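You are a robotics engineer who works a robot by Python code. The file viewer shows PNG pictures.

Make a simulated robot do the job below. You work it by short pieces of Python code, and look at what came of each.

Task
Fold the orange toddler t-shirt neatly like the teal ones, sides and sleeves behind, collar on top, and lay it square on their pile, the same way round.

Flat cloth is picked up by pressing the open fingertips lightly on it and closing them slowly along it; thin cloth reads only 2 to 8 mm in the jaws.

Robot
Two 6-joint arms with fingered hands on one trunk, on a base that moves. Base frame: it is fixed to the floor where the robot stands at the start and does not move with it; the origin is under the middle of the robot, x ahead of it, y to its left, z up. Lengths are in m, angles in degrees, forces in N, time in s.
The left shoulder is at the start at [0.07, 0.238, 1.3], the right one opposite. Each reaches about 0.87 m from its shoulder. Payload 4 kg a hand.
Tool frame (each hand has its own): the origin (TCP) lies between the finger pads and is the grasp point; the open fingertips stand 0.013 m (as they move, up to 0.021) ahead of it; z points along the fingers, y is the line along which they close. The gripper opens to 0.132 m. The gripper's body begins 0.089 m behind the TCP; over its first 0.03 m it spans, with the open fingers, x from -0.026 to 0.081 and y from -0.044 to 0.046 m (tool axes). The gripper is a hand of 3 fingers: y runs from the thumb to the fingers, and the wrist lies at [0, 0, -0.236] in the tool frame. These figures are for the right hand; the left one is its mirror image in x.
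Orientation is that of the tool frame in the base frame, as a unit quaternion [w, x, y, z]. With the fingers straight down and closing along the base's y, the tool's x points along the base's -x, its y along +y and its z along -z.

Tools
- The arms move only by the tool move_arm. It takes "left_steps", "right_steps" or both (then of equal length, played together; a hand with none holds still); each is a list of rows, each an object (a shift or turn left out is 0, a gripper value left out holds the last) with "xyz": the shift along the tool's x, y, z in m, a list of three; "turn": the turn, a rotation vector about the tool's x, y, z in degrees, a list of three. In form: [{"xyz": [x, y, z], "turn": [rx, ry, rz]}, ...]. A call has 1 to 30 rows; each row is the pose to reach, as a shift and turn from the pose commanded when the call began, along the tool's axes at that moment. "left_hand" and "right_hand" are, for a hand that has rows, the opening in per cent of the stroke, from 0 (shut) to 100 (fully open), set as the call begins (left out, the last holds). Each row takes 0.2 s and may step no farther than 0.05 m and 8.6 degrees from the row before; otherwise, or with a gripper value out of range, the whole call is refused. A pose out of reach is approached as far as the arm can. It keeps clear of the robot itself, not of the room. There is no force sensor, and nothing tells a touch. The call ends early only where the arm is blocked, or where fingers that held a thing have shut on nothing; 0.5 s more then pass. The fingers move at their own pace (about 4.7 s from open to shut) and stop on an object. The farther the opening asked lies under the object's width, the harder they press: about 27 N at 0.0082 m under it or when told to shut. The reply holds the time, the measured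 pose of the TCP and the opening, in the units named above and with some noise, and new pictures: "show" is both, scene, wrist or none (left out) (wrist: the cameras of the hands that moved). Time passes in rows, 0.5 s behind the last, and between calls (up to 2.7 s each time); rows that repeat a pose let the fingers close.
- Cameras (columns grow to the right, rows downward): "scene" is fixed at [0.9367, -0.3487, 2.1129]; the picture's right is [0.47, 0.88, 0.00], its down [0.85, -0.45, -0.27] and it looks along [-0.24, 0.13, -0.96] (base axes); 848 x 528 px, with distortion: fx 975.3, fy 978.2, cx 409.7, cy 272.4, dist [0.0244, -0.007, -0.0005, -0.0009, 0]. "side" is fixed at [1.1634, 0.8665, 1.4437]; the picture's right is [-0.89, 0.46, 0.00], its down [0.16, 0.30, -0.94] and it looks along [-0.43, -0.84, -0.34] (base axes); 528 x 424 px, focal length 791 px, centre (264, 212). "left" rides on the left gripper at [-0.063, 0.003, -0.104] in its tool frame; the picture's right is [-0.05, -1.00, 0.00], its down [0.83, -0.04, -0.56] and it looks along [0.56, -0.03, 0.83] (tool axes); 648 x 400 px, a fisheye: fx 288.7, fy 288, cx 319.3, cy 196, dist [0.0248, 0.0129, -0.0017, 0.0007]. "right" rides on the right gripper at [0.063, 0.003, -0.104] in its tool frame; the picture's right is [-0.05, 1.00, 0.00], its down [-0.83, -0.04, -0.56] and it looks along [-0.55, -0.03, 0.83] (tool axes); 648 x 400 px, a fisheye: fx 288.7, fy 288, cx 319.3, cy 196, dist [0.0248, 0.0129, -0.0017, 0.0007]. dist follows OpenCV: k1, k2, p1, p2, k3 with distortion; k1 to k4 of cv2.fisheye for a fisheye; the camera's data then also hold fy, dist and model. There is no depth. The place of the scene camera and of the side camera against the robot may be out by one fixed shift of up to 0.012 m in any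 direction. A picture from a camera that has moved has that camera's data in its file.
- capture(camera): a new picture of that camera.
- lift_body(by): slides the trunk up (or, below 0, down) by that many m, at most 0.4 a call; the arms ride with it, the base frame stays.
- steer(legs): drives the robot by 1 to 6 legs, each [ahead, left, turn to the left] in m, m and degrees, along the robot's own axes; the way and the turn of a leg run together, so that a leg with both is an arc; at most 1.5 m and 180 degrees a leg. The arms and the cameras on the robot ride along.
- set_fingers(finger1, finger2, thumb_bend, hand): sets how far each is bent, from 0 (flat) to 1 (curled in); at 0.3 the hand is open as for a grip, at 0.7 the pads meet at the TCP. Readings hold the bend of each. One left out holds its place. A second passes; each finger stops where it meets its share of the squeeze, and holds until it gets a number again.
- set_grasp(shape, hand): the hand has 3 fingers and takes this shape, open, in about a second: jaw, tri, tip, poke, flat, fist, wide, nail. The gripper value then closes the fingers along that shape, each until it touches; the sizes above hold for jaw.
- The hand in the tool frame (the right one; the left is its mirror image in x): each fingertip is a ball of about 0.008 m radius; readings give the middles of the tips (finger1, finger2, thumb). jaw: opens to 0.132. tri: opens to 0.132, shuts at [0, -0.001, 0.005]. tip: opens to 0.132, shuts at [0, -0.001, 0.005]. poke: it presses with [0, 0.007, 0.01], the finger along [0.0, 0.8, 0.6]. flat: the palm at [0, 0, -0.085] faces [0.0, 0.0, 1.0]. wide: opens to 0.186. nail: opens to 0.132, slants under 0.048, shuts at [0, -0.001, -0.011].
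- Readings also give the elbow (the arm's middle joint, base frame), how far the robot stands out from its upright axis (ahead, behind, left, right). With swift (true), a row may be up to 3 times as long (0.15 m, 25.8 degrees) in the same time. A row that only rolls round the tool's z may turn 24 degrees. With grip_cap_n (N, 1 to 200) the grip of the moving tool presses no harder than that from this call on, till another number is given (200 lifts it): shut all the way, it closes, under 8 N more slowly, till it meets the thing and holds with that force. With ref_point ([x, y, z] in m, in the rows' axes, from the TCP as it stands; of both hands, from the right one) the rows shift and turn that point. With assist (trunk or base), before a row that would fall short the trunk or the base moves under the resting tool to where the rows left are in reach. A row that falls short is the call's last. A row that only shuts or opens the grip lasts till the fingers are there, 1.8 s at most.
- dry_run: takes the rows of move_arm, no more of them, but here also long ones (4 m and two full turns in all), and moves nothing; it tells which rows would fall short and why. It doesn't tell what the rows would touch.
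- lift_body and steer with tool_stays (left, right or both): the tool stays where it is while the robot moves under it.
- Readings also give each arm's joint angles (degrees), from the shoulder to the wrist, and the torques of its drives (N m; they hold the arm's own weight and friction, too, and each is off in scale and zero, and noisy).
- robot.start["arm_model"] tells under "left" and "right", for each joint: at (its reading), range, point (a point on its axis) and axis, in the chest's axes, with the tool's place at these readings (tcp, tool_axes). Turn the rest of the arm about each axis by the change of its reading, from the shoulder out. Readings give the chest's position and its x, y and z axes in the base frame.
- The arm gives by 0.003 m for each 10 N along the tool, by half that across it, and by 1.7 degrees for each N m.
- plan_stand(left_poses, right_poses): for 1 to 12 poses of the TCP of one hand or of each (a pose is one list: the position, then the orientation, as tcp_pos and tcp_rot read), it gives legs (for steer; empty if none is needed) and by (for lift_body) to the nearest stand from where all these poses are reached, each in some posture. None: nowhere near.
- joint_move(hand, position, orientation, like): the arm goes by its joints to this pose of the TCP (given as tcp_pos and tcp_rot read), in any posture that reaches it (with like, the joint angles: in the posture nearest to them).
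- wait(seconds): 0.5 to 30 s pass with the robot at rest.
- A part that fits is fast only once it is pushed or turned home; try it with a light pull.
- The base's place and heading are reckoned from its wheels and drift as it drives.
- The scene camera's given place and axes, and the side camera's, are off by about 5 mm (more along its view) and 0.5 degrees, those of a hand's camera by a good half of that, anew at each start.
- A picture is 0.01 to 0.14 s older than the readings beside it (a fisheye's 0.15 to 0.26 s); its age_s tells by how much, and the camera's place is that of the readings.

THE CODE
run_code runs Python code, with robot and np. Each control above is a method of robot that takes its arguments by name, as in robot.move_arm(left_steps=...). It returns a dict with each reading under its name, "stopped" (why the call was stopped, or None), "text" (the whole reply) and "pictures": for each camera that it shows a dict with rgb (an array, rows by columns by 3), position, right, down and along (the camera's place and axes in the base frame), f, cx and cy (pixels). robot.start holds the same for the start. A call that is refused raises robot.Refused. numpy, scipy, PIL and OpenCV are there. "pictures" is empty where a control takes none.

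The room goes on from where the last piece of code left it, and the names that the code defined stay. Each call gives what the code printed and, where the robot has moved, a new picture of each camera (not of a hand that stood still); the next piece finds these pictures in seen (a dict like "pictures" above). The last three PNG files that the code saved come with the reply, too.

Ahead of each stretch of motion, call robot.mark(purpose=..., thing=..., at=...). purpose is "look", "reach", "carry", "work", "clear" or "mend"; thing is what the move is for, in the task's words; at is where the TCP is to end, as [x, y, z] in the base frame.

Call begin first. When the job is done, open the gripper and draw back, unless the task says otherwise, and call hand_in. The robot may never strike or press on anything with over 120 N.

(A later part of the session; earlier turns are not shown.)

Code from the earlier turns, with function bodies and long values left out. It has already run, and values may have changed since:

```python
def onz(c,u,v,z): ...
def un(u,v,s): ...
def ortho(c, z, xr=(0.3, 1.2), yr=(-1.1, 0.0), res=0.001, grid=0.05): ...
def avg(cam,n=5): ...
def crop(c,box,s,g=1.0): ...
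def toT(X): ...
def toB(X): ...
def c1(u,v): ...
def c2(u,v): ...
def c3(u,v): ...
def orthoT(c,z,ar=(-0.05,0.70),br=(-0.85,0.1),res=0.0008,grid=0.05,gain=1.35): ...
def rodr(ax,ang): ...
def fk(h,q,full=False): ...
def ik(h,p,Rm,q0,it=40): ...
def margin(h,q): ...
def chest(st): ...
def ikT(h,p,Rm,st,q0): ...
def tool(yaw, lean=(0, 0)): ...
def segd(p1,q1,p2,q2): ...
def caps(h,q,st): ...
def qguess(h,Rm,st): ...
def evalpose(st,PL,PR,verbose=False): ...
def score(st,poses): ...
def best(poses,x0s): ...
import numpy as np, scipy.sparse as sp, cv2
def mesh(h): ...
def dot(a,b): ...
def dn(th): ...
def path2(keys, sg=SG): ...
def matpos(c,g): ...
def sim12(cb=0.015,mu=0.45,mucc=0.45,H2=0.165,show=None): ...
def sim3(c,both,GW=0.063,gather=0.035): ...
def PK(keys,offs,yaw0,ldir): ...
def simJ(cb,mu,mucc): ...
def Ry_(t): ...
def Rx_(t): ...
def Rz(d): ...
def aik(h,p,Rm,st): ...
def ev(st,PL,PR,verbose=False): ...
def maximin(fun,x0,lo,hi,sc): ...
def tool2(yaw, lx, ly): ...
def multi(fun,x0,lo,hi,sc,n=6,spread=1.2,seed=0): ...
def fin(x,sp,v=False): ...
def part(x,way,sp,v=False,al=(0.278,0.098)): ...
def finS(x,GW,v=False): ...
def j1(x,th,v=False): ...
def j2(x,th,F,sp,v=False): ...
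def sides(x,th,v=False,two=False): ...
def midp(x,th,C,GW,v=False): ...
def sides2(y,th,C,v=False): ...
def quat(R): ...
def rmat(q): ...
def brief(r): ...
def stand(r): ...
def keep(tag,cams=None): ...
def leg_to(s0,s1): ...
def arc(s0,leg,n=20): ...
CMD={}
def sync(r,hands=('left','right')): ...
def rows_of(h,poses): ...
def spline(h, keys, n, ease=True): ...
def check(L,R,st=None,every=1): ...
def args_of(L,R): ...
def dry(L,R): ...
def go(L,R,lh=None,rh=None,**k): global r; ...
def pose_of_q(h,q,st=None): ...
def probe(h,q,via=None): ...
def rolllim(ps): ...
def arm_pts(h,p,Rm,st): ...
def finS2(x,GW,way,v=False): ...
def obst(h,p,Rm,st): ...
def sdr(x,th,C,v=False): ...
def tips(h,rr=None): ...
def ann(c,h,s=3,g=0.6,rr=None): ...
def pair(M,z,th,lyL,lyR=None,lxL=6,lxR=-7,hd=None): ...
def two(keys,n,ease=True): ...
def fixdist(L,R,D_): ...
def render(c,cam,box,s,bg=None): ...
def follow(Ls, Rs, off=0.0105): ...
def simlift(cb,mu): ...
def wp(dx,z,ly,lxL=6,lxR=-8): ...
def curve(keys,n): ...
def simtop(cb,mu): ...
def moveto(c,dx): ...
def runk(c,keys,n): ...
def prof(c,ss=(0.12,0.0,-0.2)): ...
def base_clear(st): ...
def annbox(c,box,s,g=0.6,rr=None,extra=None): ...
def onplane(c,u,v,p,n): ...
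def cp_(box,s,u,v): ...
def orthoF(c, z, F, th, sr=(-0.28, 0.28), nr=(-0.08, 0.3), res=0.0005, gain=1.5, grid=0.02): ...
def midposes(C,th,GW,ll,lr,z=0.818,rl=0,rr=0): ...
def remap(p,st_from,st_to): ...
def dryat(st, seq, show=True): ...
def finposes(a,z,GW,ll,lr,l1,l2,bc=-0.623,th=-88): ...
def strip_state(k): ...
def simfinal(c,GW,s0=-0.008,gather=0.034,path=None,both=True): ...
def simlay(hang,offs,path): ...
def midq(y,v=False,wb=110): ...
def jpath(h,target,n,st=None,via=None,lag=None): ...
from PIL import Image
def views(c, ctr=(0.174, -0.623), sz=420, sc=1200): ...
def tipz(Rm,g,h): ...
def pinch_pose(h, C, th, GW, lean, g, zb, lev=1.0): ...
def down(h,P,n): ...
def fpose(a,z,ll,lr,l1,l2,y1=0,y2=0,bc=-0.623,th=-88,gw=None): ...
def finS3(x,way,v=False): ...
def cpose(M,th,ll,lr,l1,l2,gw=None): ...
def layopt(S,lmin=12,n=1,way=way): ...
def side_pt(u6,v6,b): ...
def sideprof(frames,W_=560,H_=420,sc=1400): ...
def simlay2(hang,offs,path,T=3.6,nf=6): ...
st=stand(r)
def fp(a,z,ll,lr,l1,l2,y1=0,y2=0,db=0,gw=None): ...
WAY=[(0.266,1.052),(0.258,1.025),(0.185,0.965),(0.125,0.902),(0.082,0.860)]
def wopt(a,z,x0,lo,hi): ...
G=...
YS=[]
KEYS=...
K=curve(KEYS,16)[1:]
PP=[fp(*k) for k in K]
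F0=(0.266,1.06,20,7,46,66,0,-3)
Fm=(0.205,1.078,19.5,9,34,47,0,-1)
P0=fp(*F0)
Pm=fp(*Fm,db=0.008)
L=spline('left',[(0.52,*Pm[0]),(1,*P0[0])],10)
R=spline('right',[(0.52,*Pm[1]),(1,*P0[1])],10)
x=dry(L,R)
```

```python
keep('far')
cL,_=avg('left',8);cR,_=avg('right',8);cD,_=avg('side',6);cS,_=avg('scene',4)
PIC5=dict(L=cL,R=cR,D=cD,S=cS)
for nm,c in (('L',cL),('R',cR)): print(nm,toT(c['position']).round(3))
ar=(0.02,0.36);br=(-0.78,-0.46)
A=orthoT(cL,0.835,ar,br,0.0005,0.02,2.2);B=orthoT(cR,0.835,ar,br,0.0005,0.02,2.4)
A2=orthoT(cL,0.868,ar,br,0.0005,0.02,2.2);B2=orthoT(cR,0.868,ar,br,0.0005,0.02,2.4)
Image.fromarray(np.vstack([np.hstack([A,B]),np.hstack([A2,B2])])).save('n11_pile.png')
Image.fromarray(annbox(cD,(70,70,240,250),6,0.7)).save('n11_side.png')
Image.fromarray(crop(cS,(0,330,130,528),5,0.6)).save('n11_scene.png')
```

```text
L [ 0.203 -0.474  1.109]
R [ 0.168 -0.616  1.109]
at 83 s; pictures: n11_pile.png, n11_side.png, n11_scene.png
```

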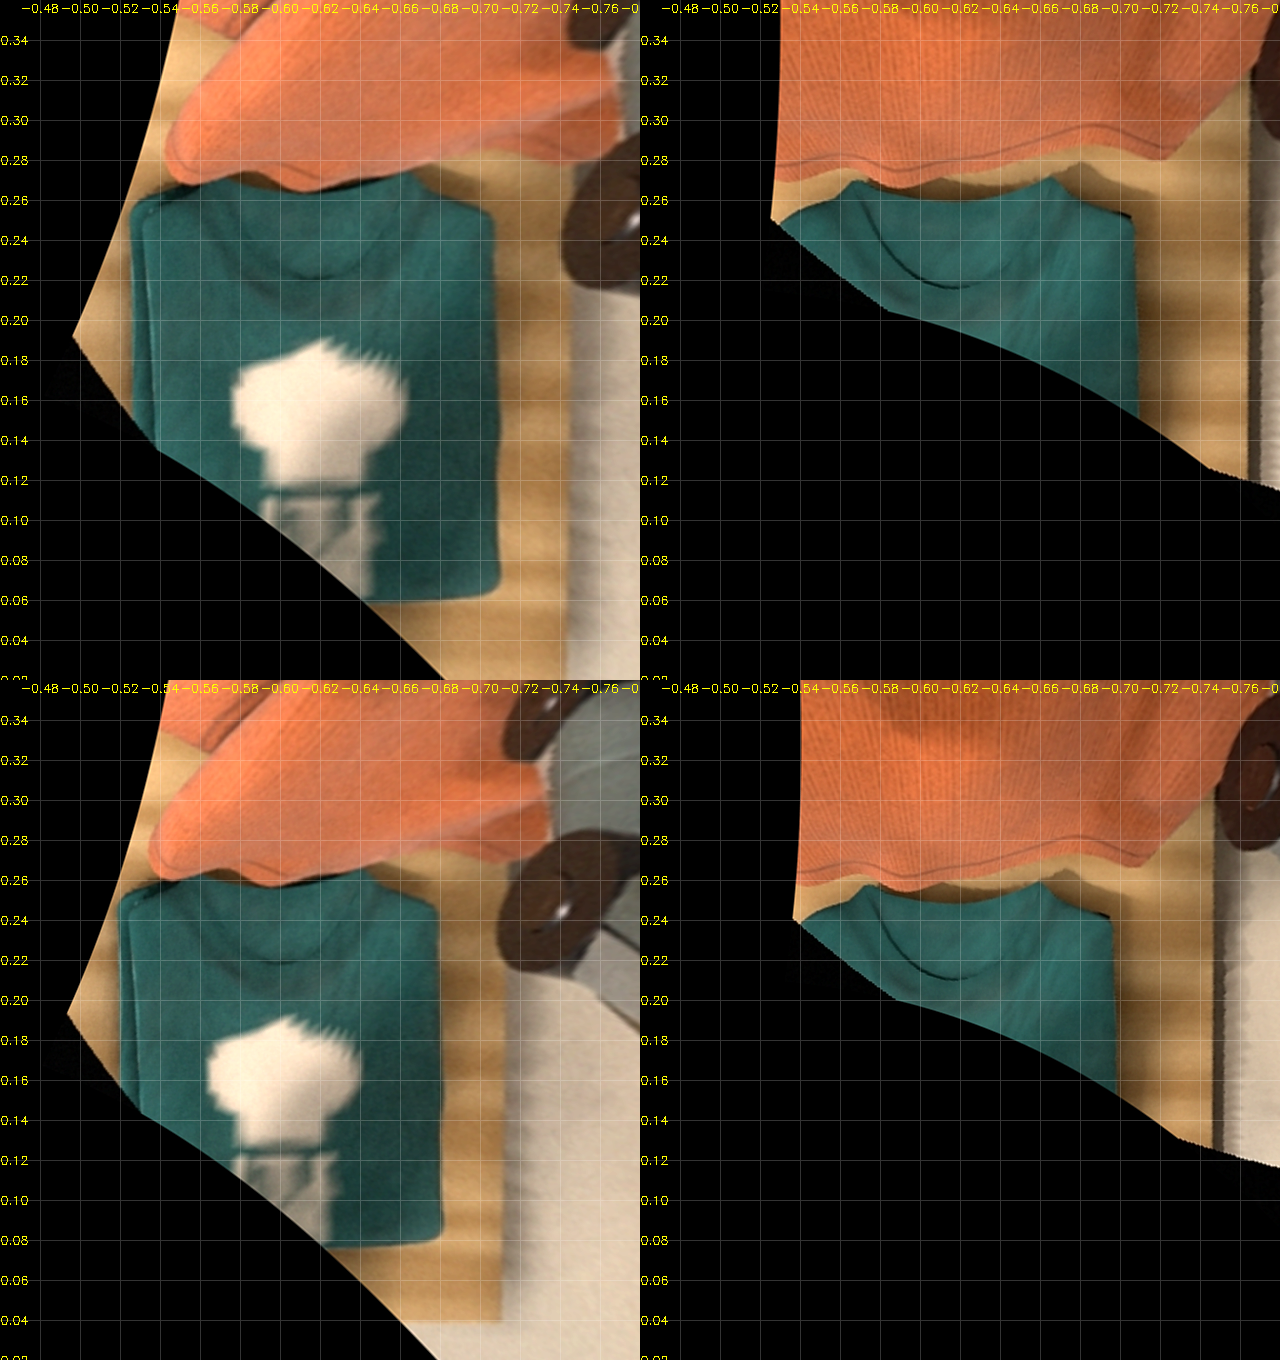

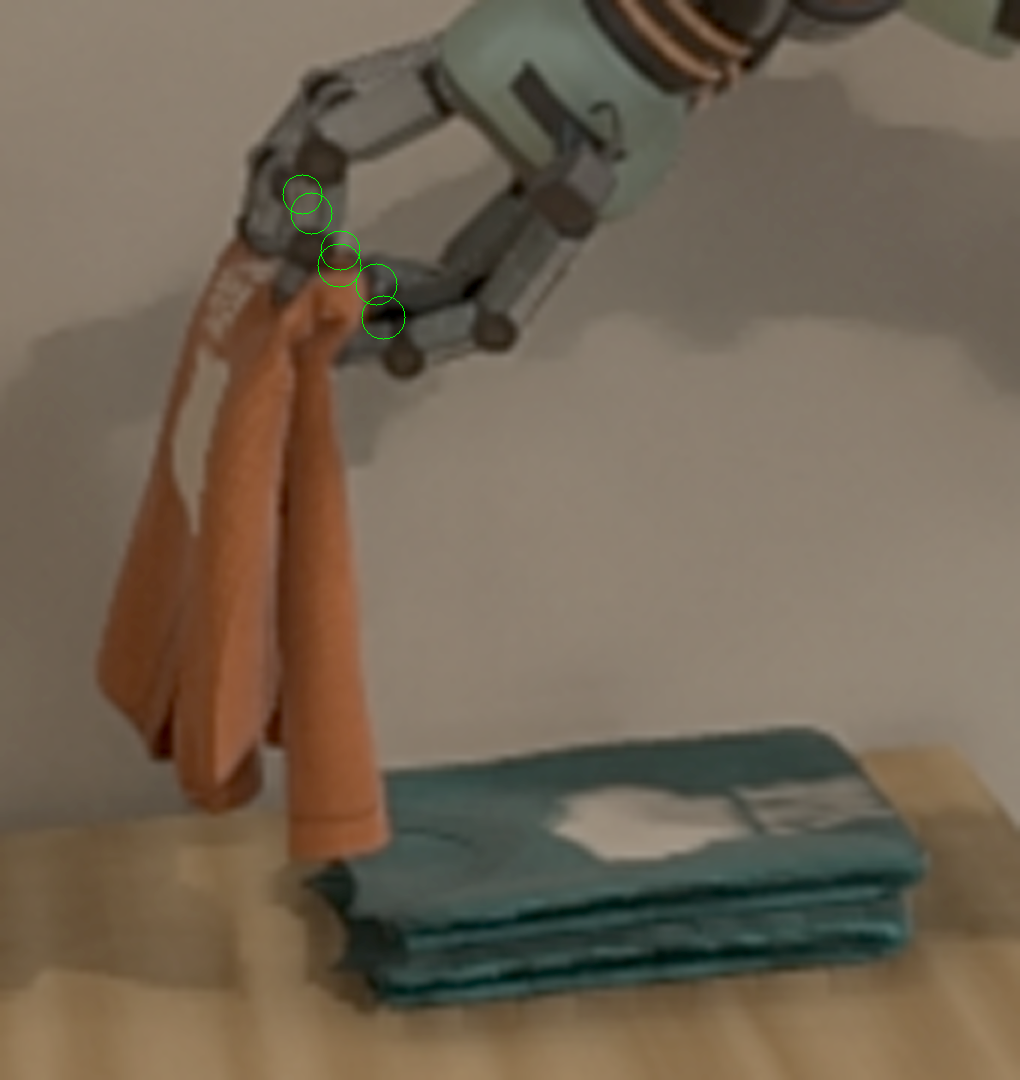

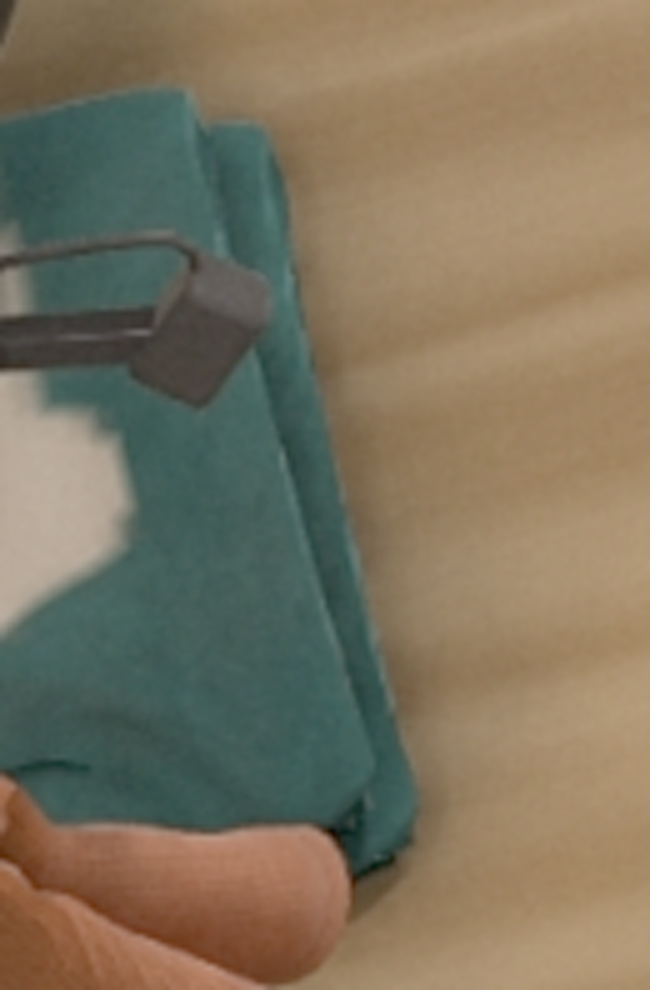

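```python
BC=-0.621
KEYS=[F0,(0.262,1.037,20,7,44,65,0,-3),(0.245,1.015,20,7,40,60,0,-2.5),(0.178,0.958,21,6,25,38,0,0)]
K=curve(KEYS,10)[1:];PP=[fp(*k) for k in K];L=[p[0] for p in PP];R=[p[1] for p in PP]
check(L,R,every=0);x=dry(L,R)
if 'every row is in reach' in x['text']: go(L,R)
```

```text
left max step 0.017 m 2.8 deg
right max step 0.017 m 4.1 deg
worst 2.8
every row is in reach
left fingertips at the last pose, as now bent (base frame): [[0.57, -0.703, 0.947], [0.566, -0.726, 0.954], [0.586, -0.717, 0.959]]
right fingertips at the last pose, as now bent (base frame): [[0.568, -0.803, 0.958], [0.566, -0.827, 0.959], [0.549, -0.813, 0.949]]
left cmd [ 0.1762 -0.569   0.958 ] err mm [-0.1 -0.5  0.2] rot err [ 0.12 -0.04 -0.12]
right cmd [ 0.1798 -0.6719  0.958 ] err mm [-0.5 -0.1  0.9] rot err [-0.07  0.24 -0.12]
t 85.7 stopped None
left T [ 0.1761 -0.5695  0.9582] gap 0.0006 q [48.9, -13.0, 0.0, 60.2, 0.3, -78.4, -159.1] 
    tq [16.96, -2.6, 0.08, 5.73, 0.03, 0.33, -0.1] tips [[-0.012, 0.0103, 0.005], [0.0129, 0.0061, 0.0067], [-0.0001, -0.0118, 0.0048]] bend [0.69, 0.7, 0.69]
right T [ 0.1793 -0.672   0.9589] gap 0.0023 q [54.0, -15.1, 0.0, 47.7, 2.9, -65.6, -11.3] 
    tq [19.64, -1.64, 0.26, 5.94, 0.05, 0.67, -0.01] tips [[0.0116, 0.007, 0.0073], [-0.0128, 0.0093, 0.0043], [0.0001, -0.0125, 0.0044]] bend [0.7, 0.7, 0.68]
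stand [ -0.566  -0.431 -15.877   1.266] out [0.81, 0.27, 0.3, 0.3]
at 86 s; pictures: scene, right, left, side
```

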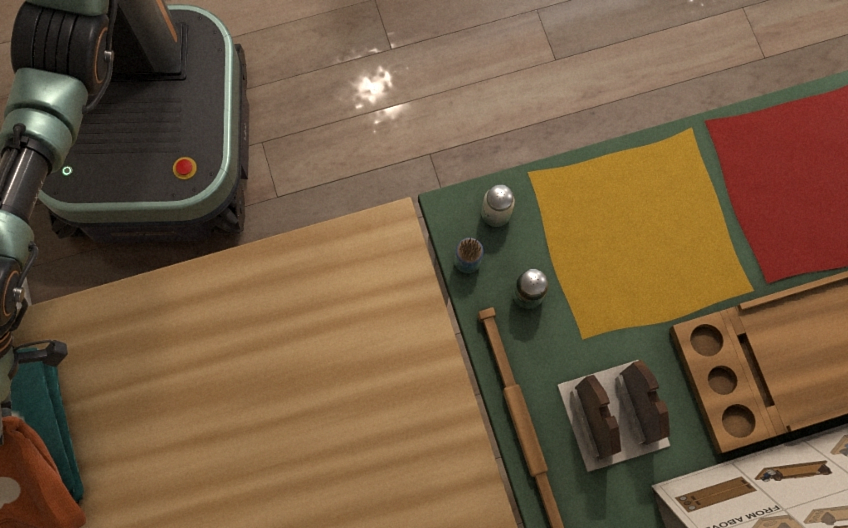

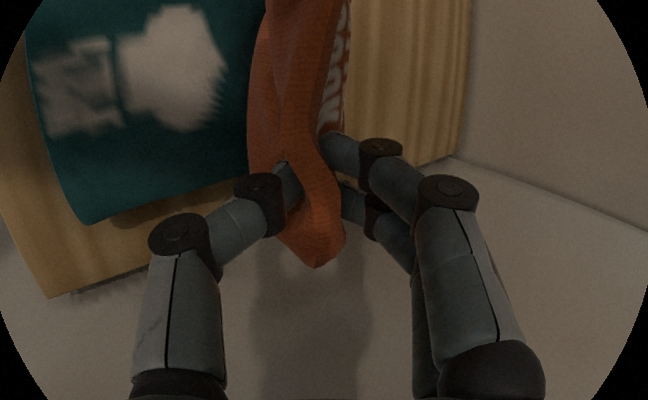

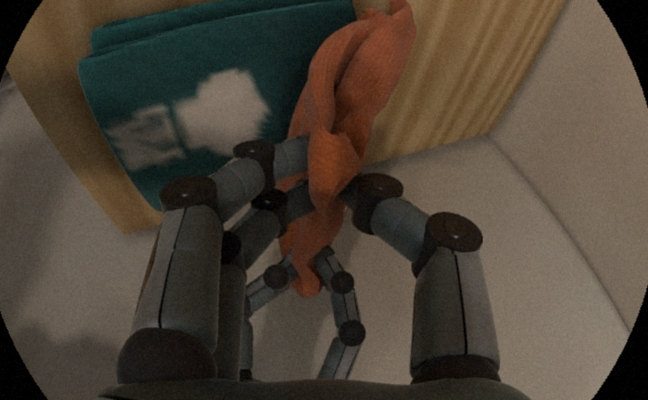

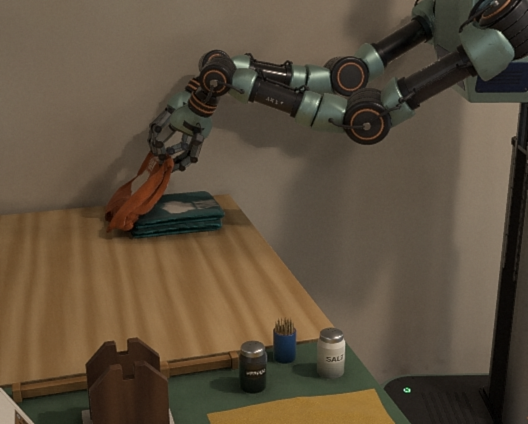

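```python
keep('half laid')
cL,_=avg('left',6);cR,_=avg('right',6);cD,_=avg('side',8);cS,_=avg('scene',5)
Image.fromarray(crop(cD,(85,130,240,255),8,0.65)).save('n12_side.png')
Image.fromarray(np.hstack([crop(cS,(0,330,130,528),5,0.6),crop(cL,(230,0,460,198),5,0.55)])).save('n12_scene.png')
ar=(0.02,0.36);br=(-0.78,-0.46)
A=orthoT(cL,0.835,ar,br,0.0005,0.02,2.2);B=orthoT(cR,0.835,ar,br,0.0005,0.02,2.4)
Image.fromarray(np.hstack([A,B])).save('n12_pile.png')
```

```text
at 86 s; pictures: n12_side.png, n12_scene.png, n12_pile.png
```

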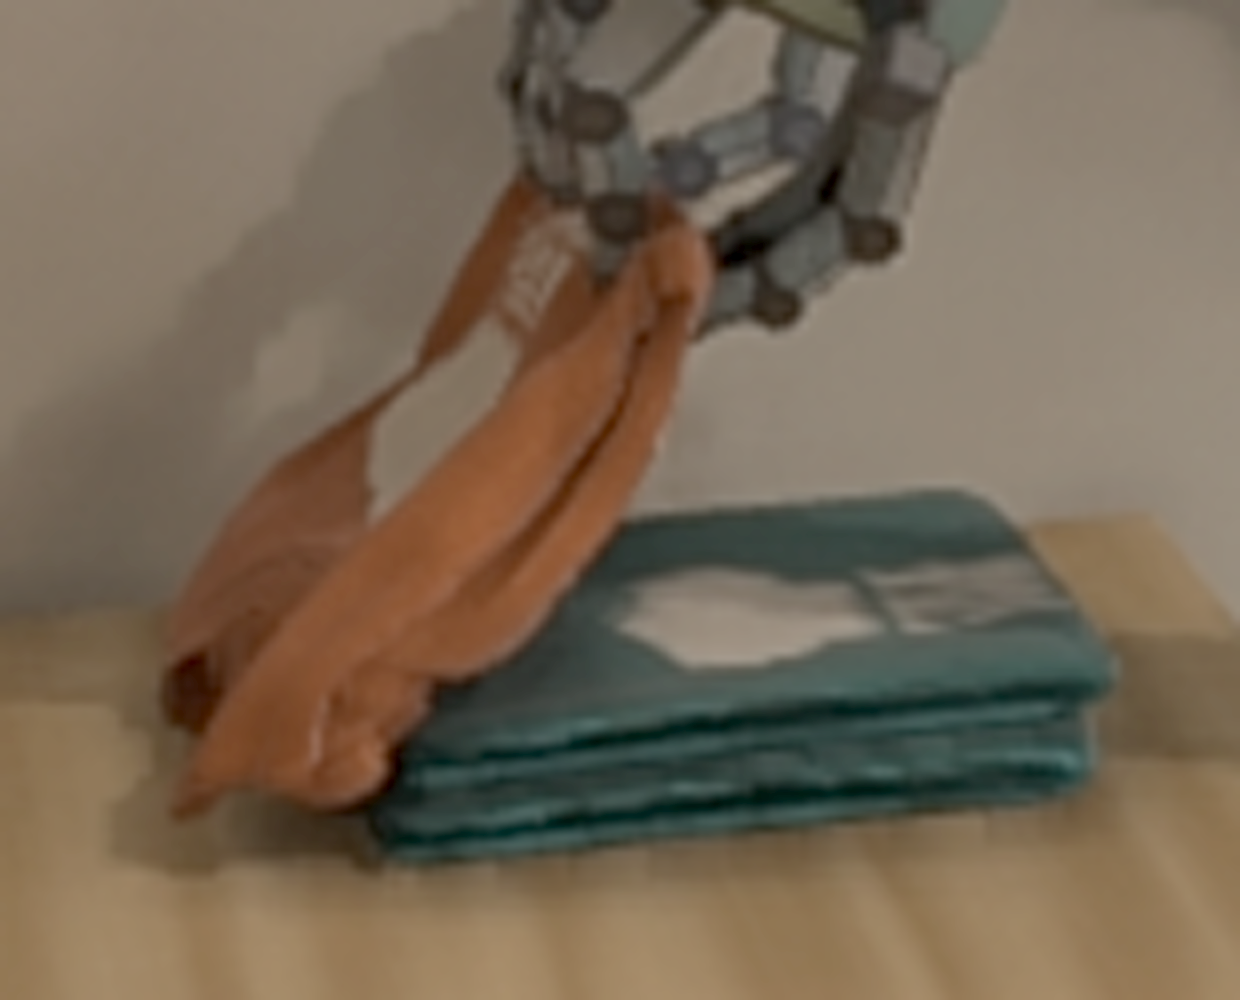

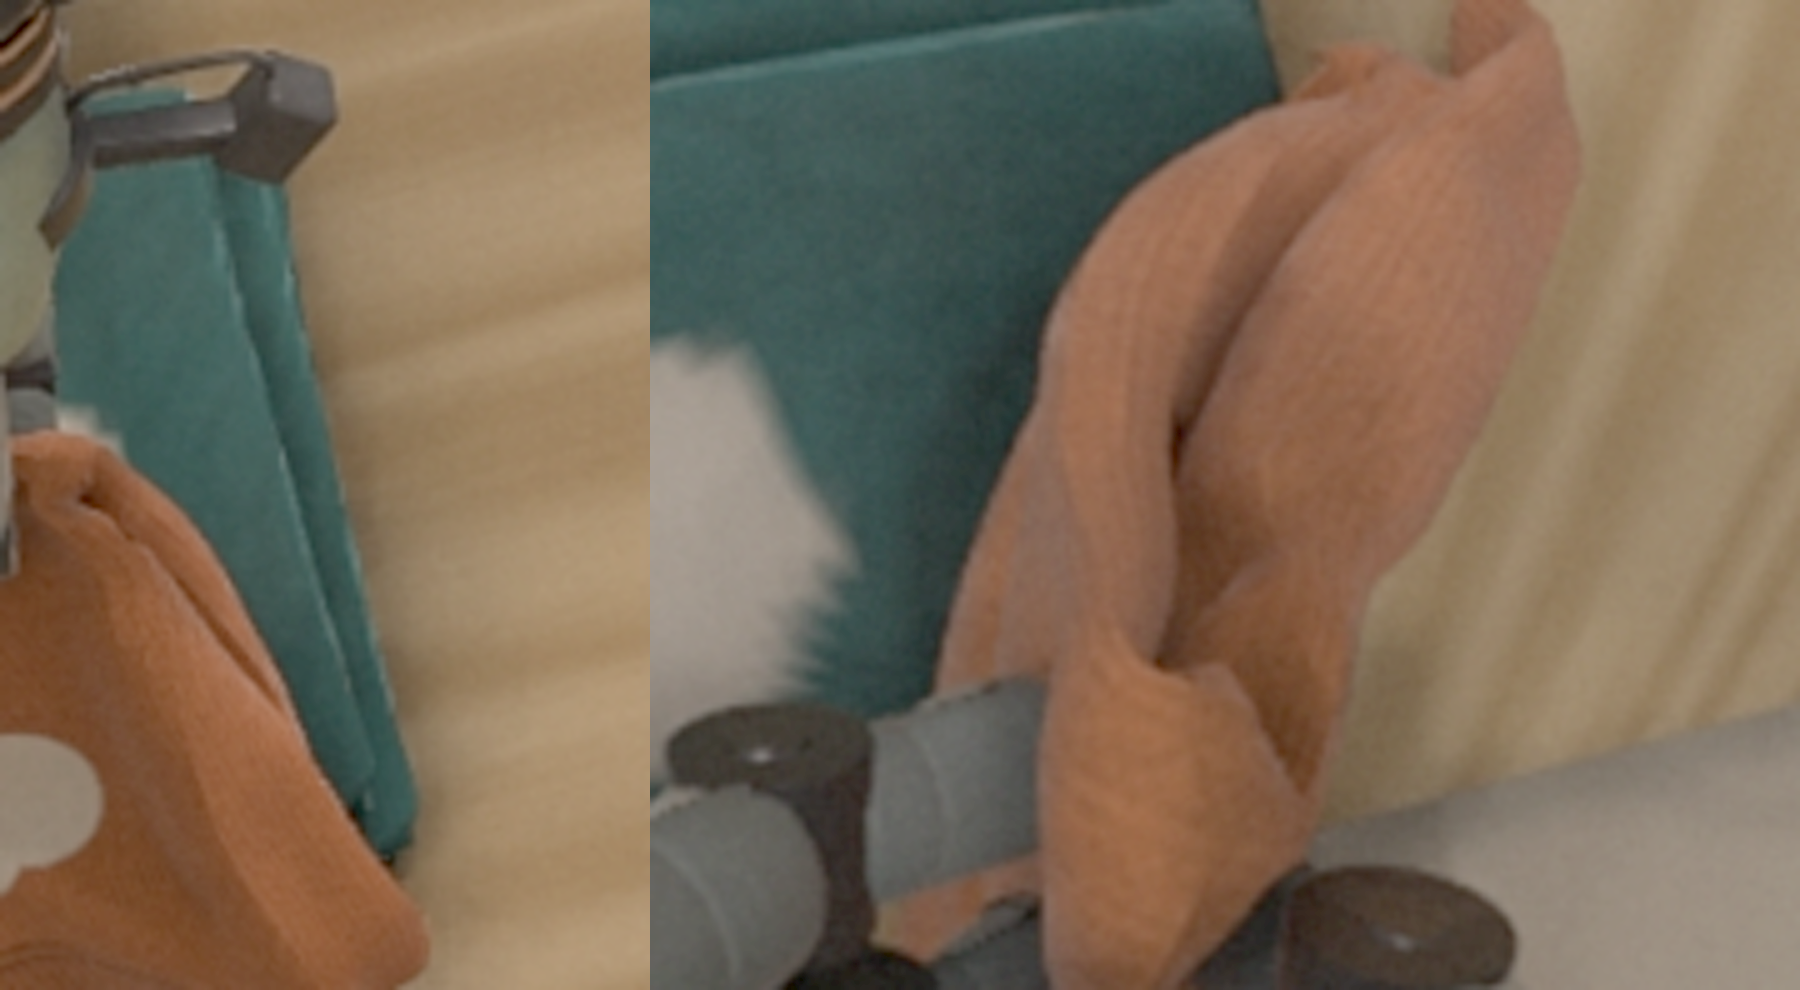

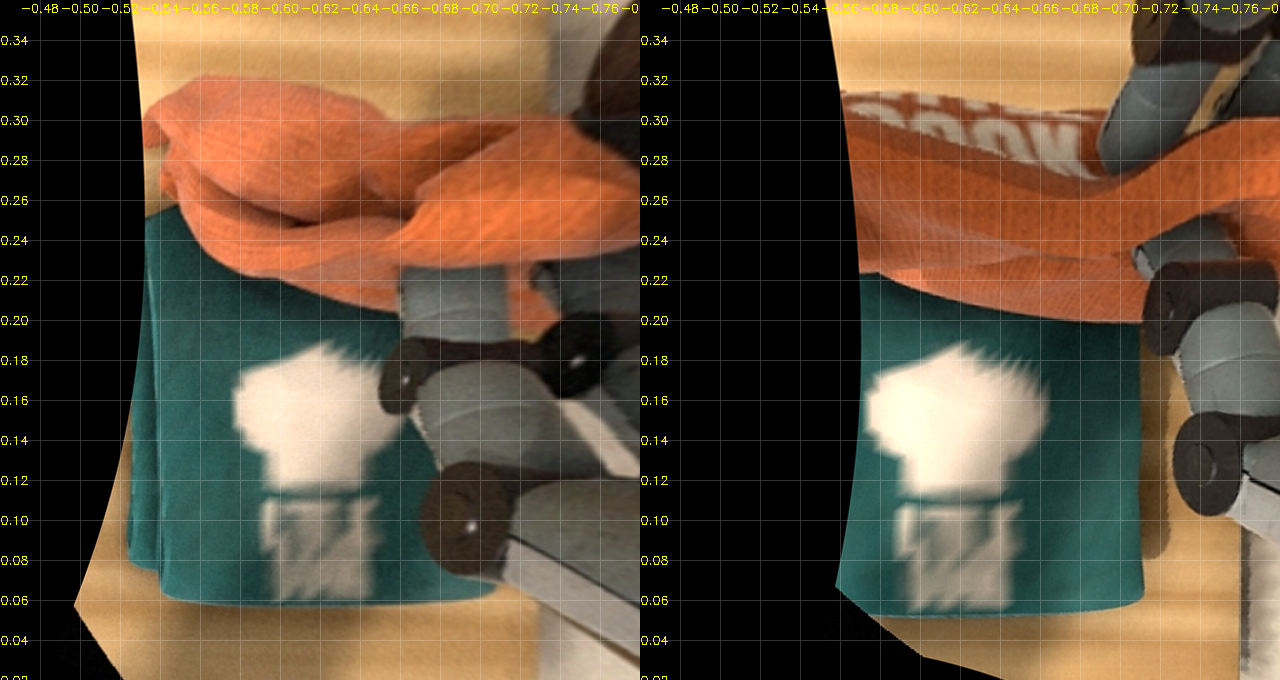

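```python
KEYS=[(0.178,0.958,21,6,25,38,0,0),(0.122,0.912,22,6,16,25,-2,2),(0.094,0.880,23.5,5.5,13,20,-4,3.5),(0.081,0.861,24,5,11,18,-5,4)]
K=curve(KEYS,11)[1:];PP=[fp(*k) for k in K];L=[p[0] for p in PP];R=[p[1] for p in PP]
check(L,R,every=0);x=dry(L,R)
if 'every row is in reach' in x['text']: go(L,R)
```

```text
left max step 0.016 m 1.8 deg
right max step 0.016 m 2.6 deg
worst 3.1
every row is in reach
left fingertips at the last pose, as now bent (base frame): [[0.472, -0.687, 0.85], [0.469, -0.709, 0.859], [0.489, -0.703, 0.859]]
right fingertips at the last pose, as now bent (base frame): [[0.471, -0.787, 0.858], [0.471, -0.811, 0.858], [0.451, -0.798, 0.854]]
left cmd [ 0.0792 -0.5724  0.861 ] err mm [0.3 0.  2.4] rot err [0.39 0.05 0.05]
right cmd [ 0.0828 -0.6753  0.861 ] err mm [1.2 0.7 3.5] rot err [-0.45 -0.15  0.13]
t 88.4 stopped None
left T [ 0.0795 -0.5724  0.8634] gap 0.0006 q [36.4, -13.5, 0.0, 66.5, 8.1, -85.0, -162.4] 
    tq [11.14, -4.13, 0.44, 4.31, 0.14, -0.69, -0.1] tips [[-0.012, 0.0103, 0.005], [0.0118, 0.0067, 0.0067], [-0.0001, -0.0108, 0.0036]] bend [0.69, 0.7, 0.68]
right T [ 0.084  -0.6746  0.8645] gap 0.0023 q [45.9, -14.8, 0.0, 51.9, -1.5, -81.6, -13.5] 
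    tq [13.57, -1.77, 0.23, 4.1, -0.28, -0.59, 0.01] tips [[0.012, 0.0063, 0.006], [-0.0121, 0.0083, 0.0043], [-0.0007, -0.0126, 0.0042]] bend [0.7, 0.7, 0.68]
stand [ -0.566  -0.431 -15.877   1.266] out [0.73, 0.27, 0.3, 0.3]
at 88 s; pictures: scene, right, left, side
```

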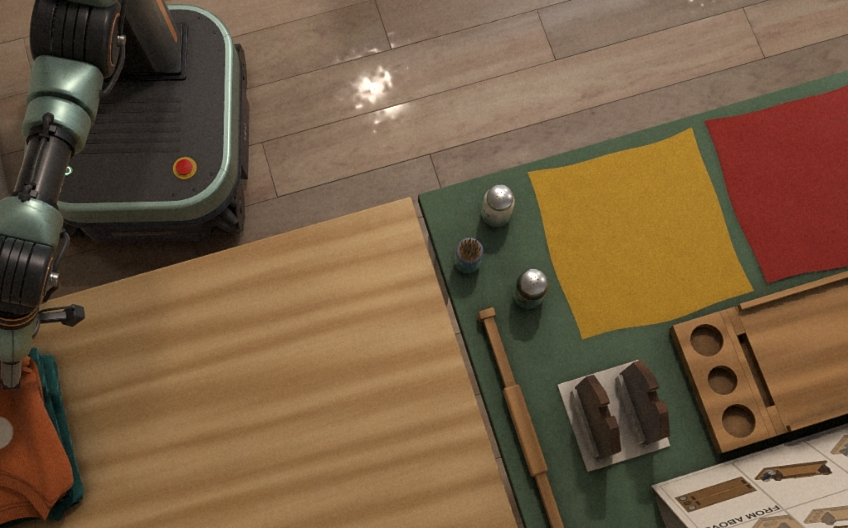

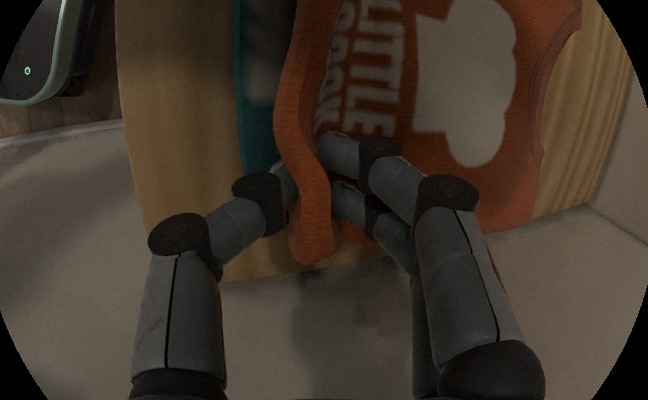

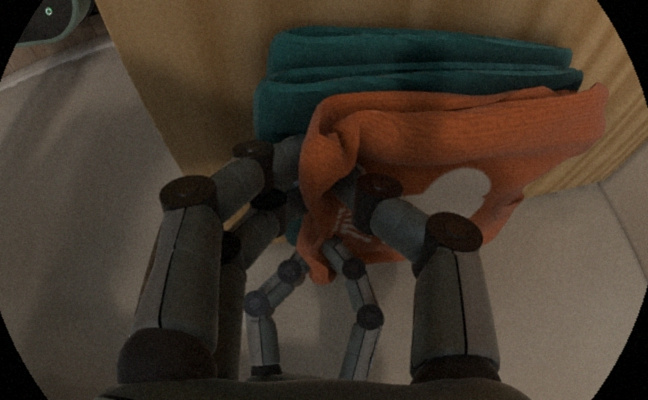

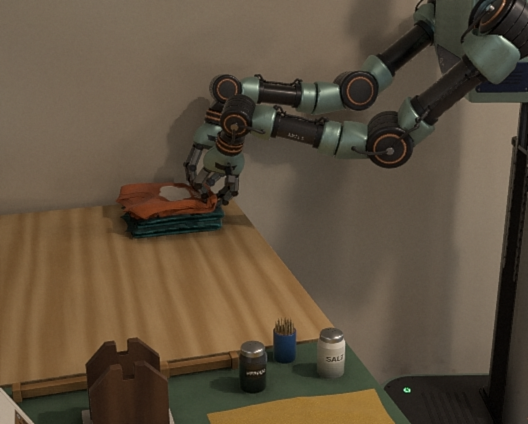

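```python
keep('laid2')
cL,_=avg('left',8);cR,_=avg('right',8);cD,_=avg('side',8);cS,_=avg('scene',6)
print(toT(tips('left')).round(4),toT(tips('right')).round(4))
Image.fromarray(crop(cD,(100,140,255,255),8,0.65)).save('n13_side.png')
Image.fromarray(np.hstack([crop(cS,(0,330,130,528),5,0.6),crop(cL,(230,0,640,330),3,0.55)])).save('n13_scene.png')
ar=(0.02,0.36);br=(-0.78,-0.46)
A=orthoT(cL,0.855,ar,br,0.0005,0.02,2.2);B=orthoT(cR,0.855,ar,br,0.0005,0.02,2.4);C=orthoT(cS,0.85,(0.032,0.372),(-0.66,-0.46),0.0005,0.02,1.6)
Image.fromarray(np.hstack([A,B,C[:A.shape[0]]])).save('n13_pile.png')
```

```text
[[ 0.0717 -0.563   0.8521]
 [ 0.0725 -0.5855  0.8608]
 [ 0.0907 -0.5743  0.8623]] [[ 0.0902 -0.6615  0.8618]
 [ 0.0947 -0.6853  0.8621]
 [ 0.0735 -0.676   0.8565]]
at 92 s; pictures: n13_side.png, n13_scene.png, n13_pile.png
```

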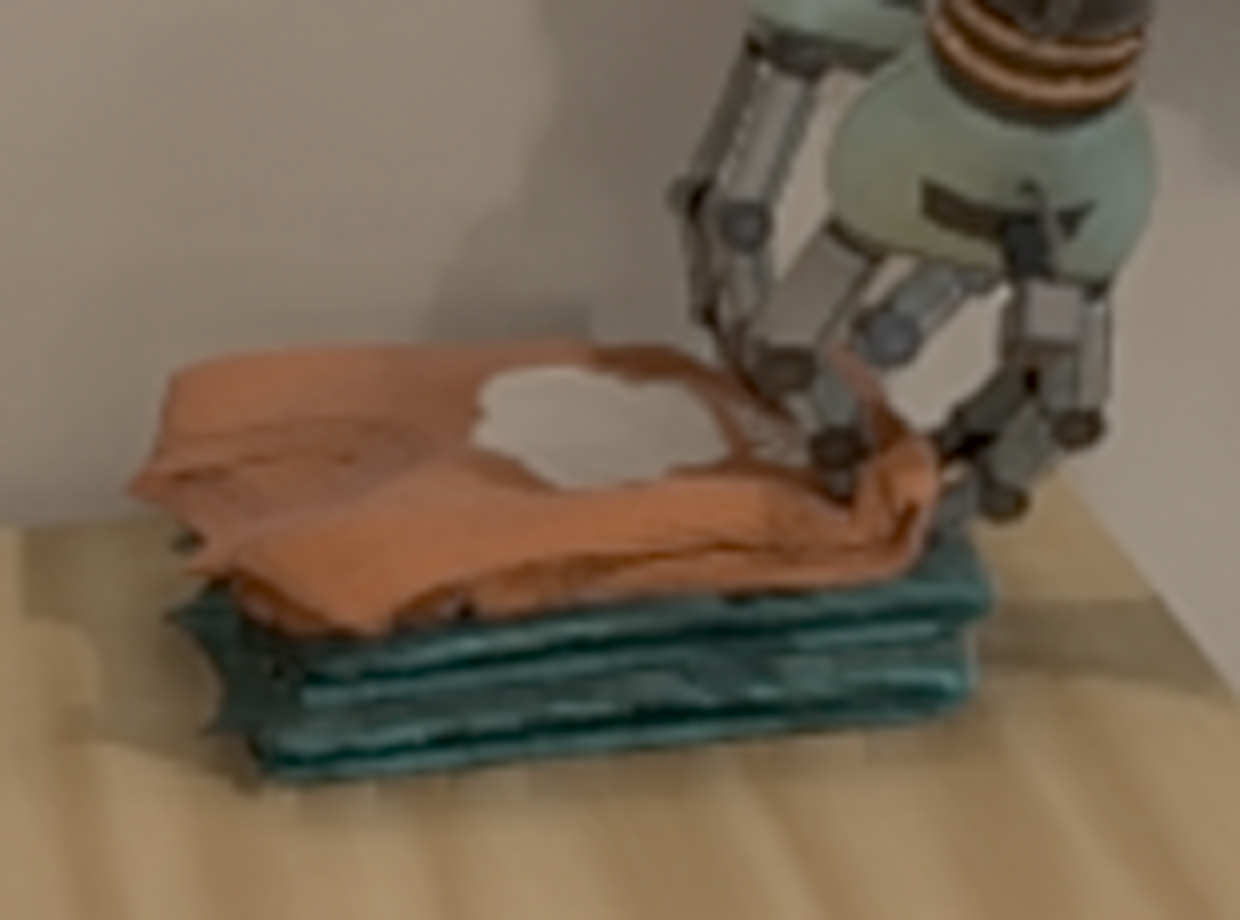

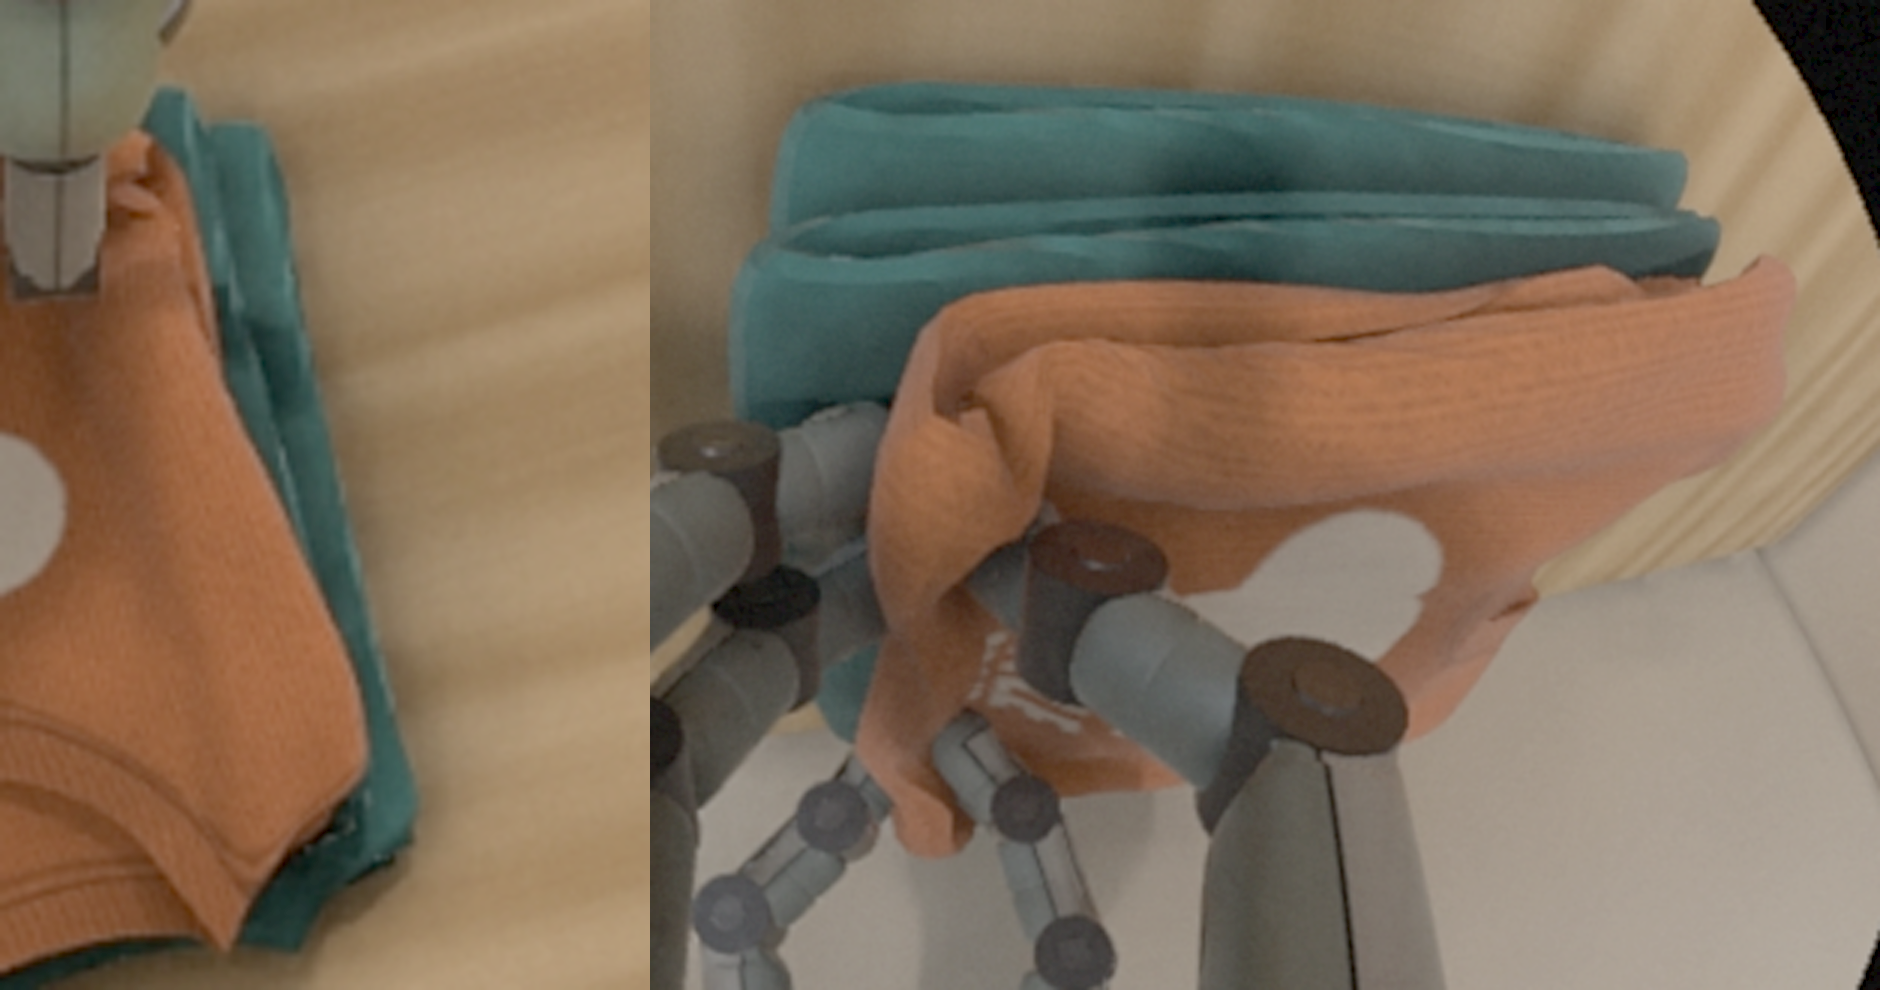

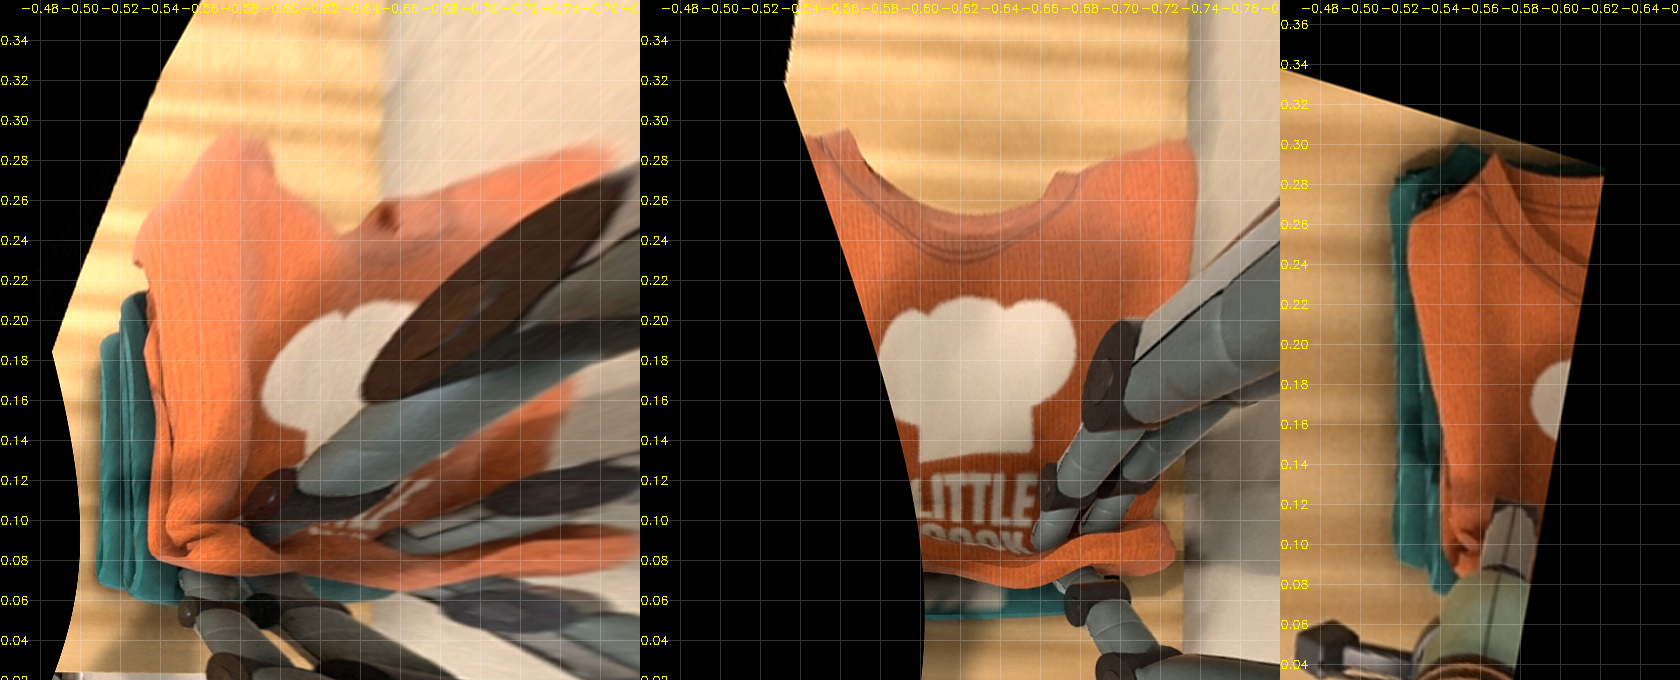

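```python
def relpose(h,tip,g,lean,lb,yaw):
    # pose from the place of the far-side fingertip(s)
    Rm=tool2(182+yaw,-lean,lb) if h=='left' else tool2(2+yaw,-lean,-lb)
    loc=np.array([0,-g/2-0.009,0.004]) if h=='left' else np.array([0,g/2+0.008,0.005])
    return (np.array(tip)-Rm@loc,Rm)
t0L=CMD['left'][0]+CMD['left'][1]@np.array([0,-0.0105,0.004]);t0R=CMD['right'][0]+CMD['right'][1]@np.array([0,0.0095,0.005]);print(t0L,t0R)
n=9;L=[];R=[]
for i in range(1,n+1):
    u=i/n;g=0.003+(0.042-0.003)*min(1,u*1.05);up=0.010*(1-(1-min(1,u*2.2))**2)
    L.append(relpose('left',t0L+[-0.004*u,0,up],g,24,11-7*u,-5+2*u));R.append(relpose('right',t0R+[-0.004*u,0,up+0.001*u],g,5,18-8*u,4-1*u))
check(L,R,every=4);x=dry(L,R)
for h,P in (('left',L[-1]),('right',R[-1])): print(h,(P[0]+tipz(P[1],0.042,h)).round(3))
robot.mark(purpose='clear',thing='orange toddler t-shirt',at=toB((L[-1][0]+R[-1][0])/2).tolist())
if 'every row is in reach' in x['text']: go(L,R,lh=32,rh=32)
```

```text
[ 0.0901 -0.5746  0.8594] [ 0.0933 -0.6738  0.8592]
  L [  38.  -13.   63.    9.  -85. -162.] R [ 48. -14.  48.  -1. -81. -13.] jm 3.0 arm 0.030 wall 0.025 base 0.072
  L [  38.  -14.   64.    9.  -88. -159.] R [ 49. -14.  48.  -2. -85. -12.] jm 2.7 arm 0.029 wall 0.026 base 0.072
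  L [  38.  -14.   64.   10.  -91. -157.] R [ 50. -14.  46.  -2. -88. -11.] jm 2.6 arm 0.028 wall 0.027 base 0.072
left max step 0.005 m 0.8 deg
right max step 0.005 m 0.9 deg
worst 2.5
every row is in reach
left fingertips at the last pose, as now bent (base frame): [[0.447, -0.682, 0.861], [0.445, -0.705, 0.869], [0.465, -0.697, 0.868]]
right fingertips at the last pose, as now bent (base frame): [[0.447, -0.784, 0.867], [0.446, -0.808, 0.867], [0.427, -0.794, 0.864]]
left [[ 0.027 -0.585  0.869]
 [ 0.028 -0.563  0.86 ]
 [ 0.086 -0.575  0.869]]
right [[ 0.088 -0.662  0.871]
 [ 0.09  -0.686  0.869]
 [ 0.031 -0.679  0.861]]
left cmd [ 0.056  -0.5724  0.871 ] err mm [-0.3  0.2 -0.4] rot err [-0.11 -0.1   0.19]
right cmd [ 0.06   -0.6768  0.8701] err mm [ 0.6 -0.3  0.6] rot err [-0.05  0.34  0.19]
t 95.7 stopped None
left T [ 0.0556 -0.5723  0.8706] gap 0.0435 q [36.8, -13.8, 0.0, 67.8, 9.5, -92.3, -157.4] 
    tq [14.31, -4.36, 0.6, 5.89, 0.46, -0.05, -0.11] tips [[-0.012, 0.0293, 0.0041], [0.0121, 0.0291, 0.0049], [0.0001, -0.0308, 0.004]] bend [0.57, 0.57, 0.57]
right T [ 0.0606 -0.6771  0.8707] gap 0.0432 q [48.7, -14.9, 0.0, 49.7, -2.7, -90.1, -11.0] 
    tq [17.55, -2.91, 0.2, 5.92, 0.19, 0.19, 0.02] tips [[0.0116, 0.029, 0.0054], [-0.0119, 0.0288, 0.0053], [-0.0002, -0.0296, 0.0043]] bend [0.57, 0.57, 0.57]
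stand [ -0.566  -0.431 -15.877   1.266] out [0.73, 0.27, 0.3, 0.3]
at 96 s; pictures: scene, right, left, side
```

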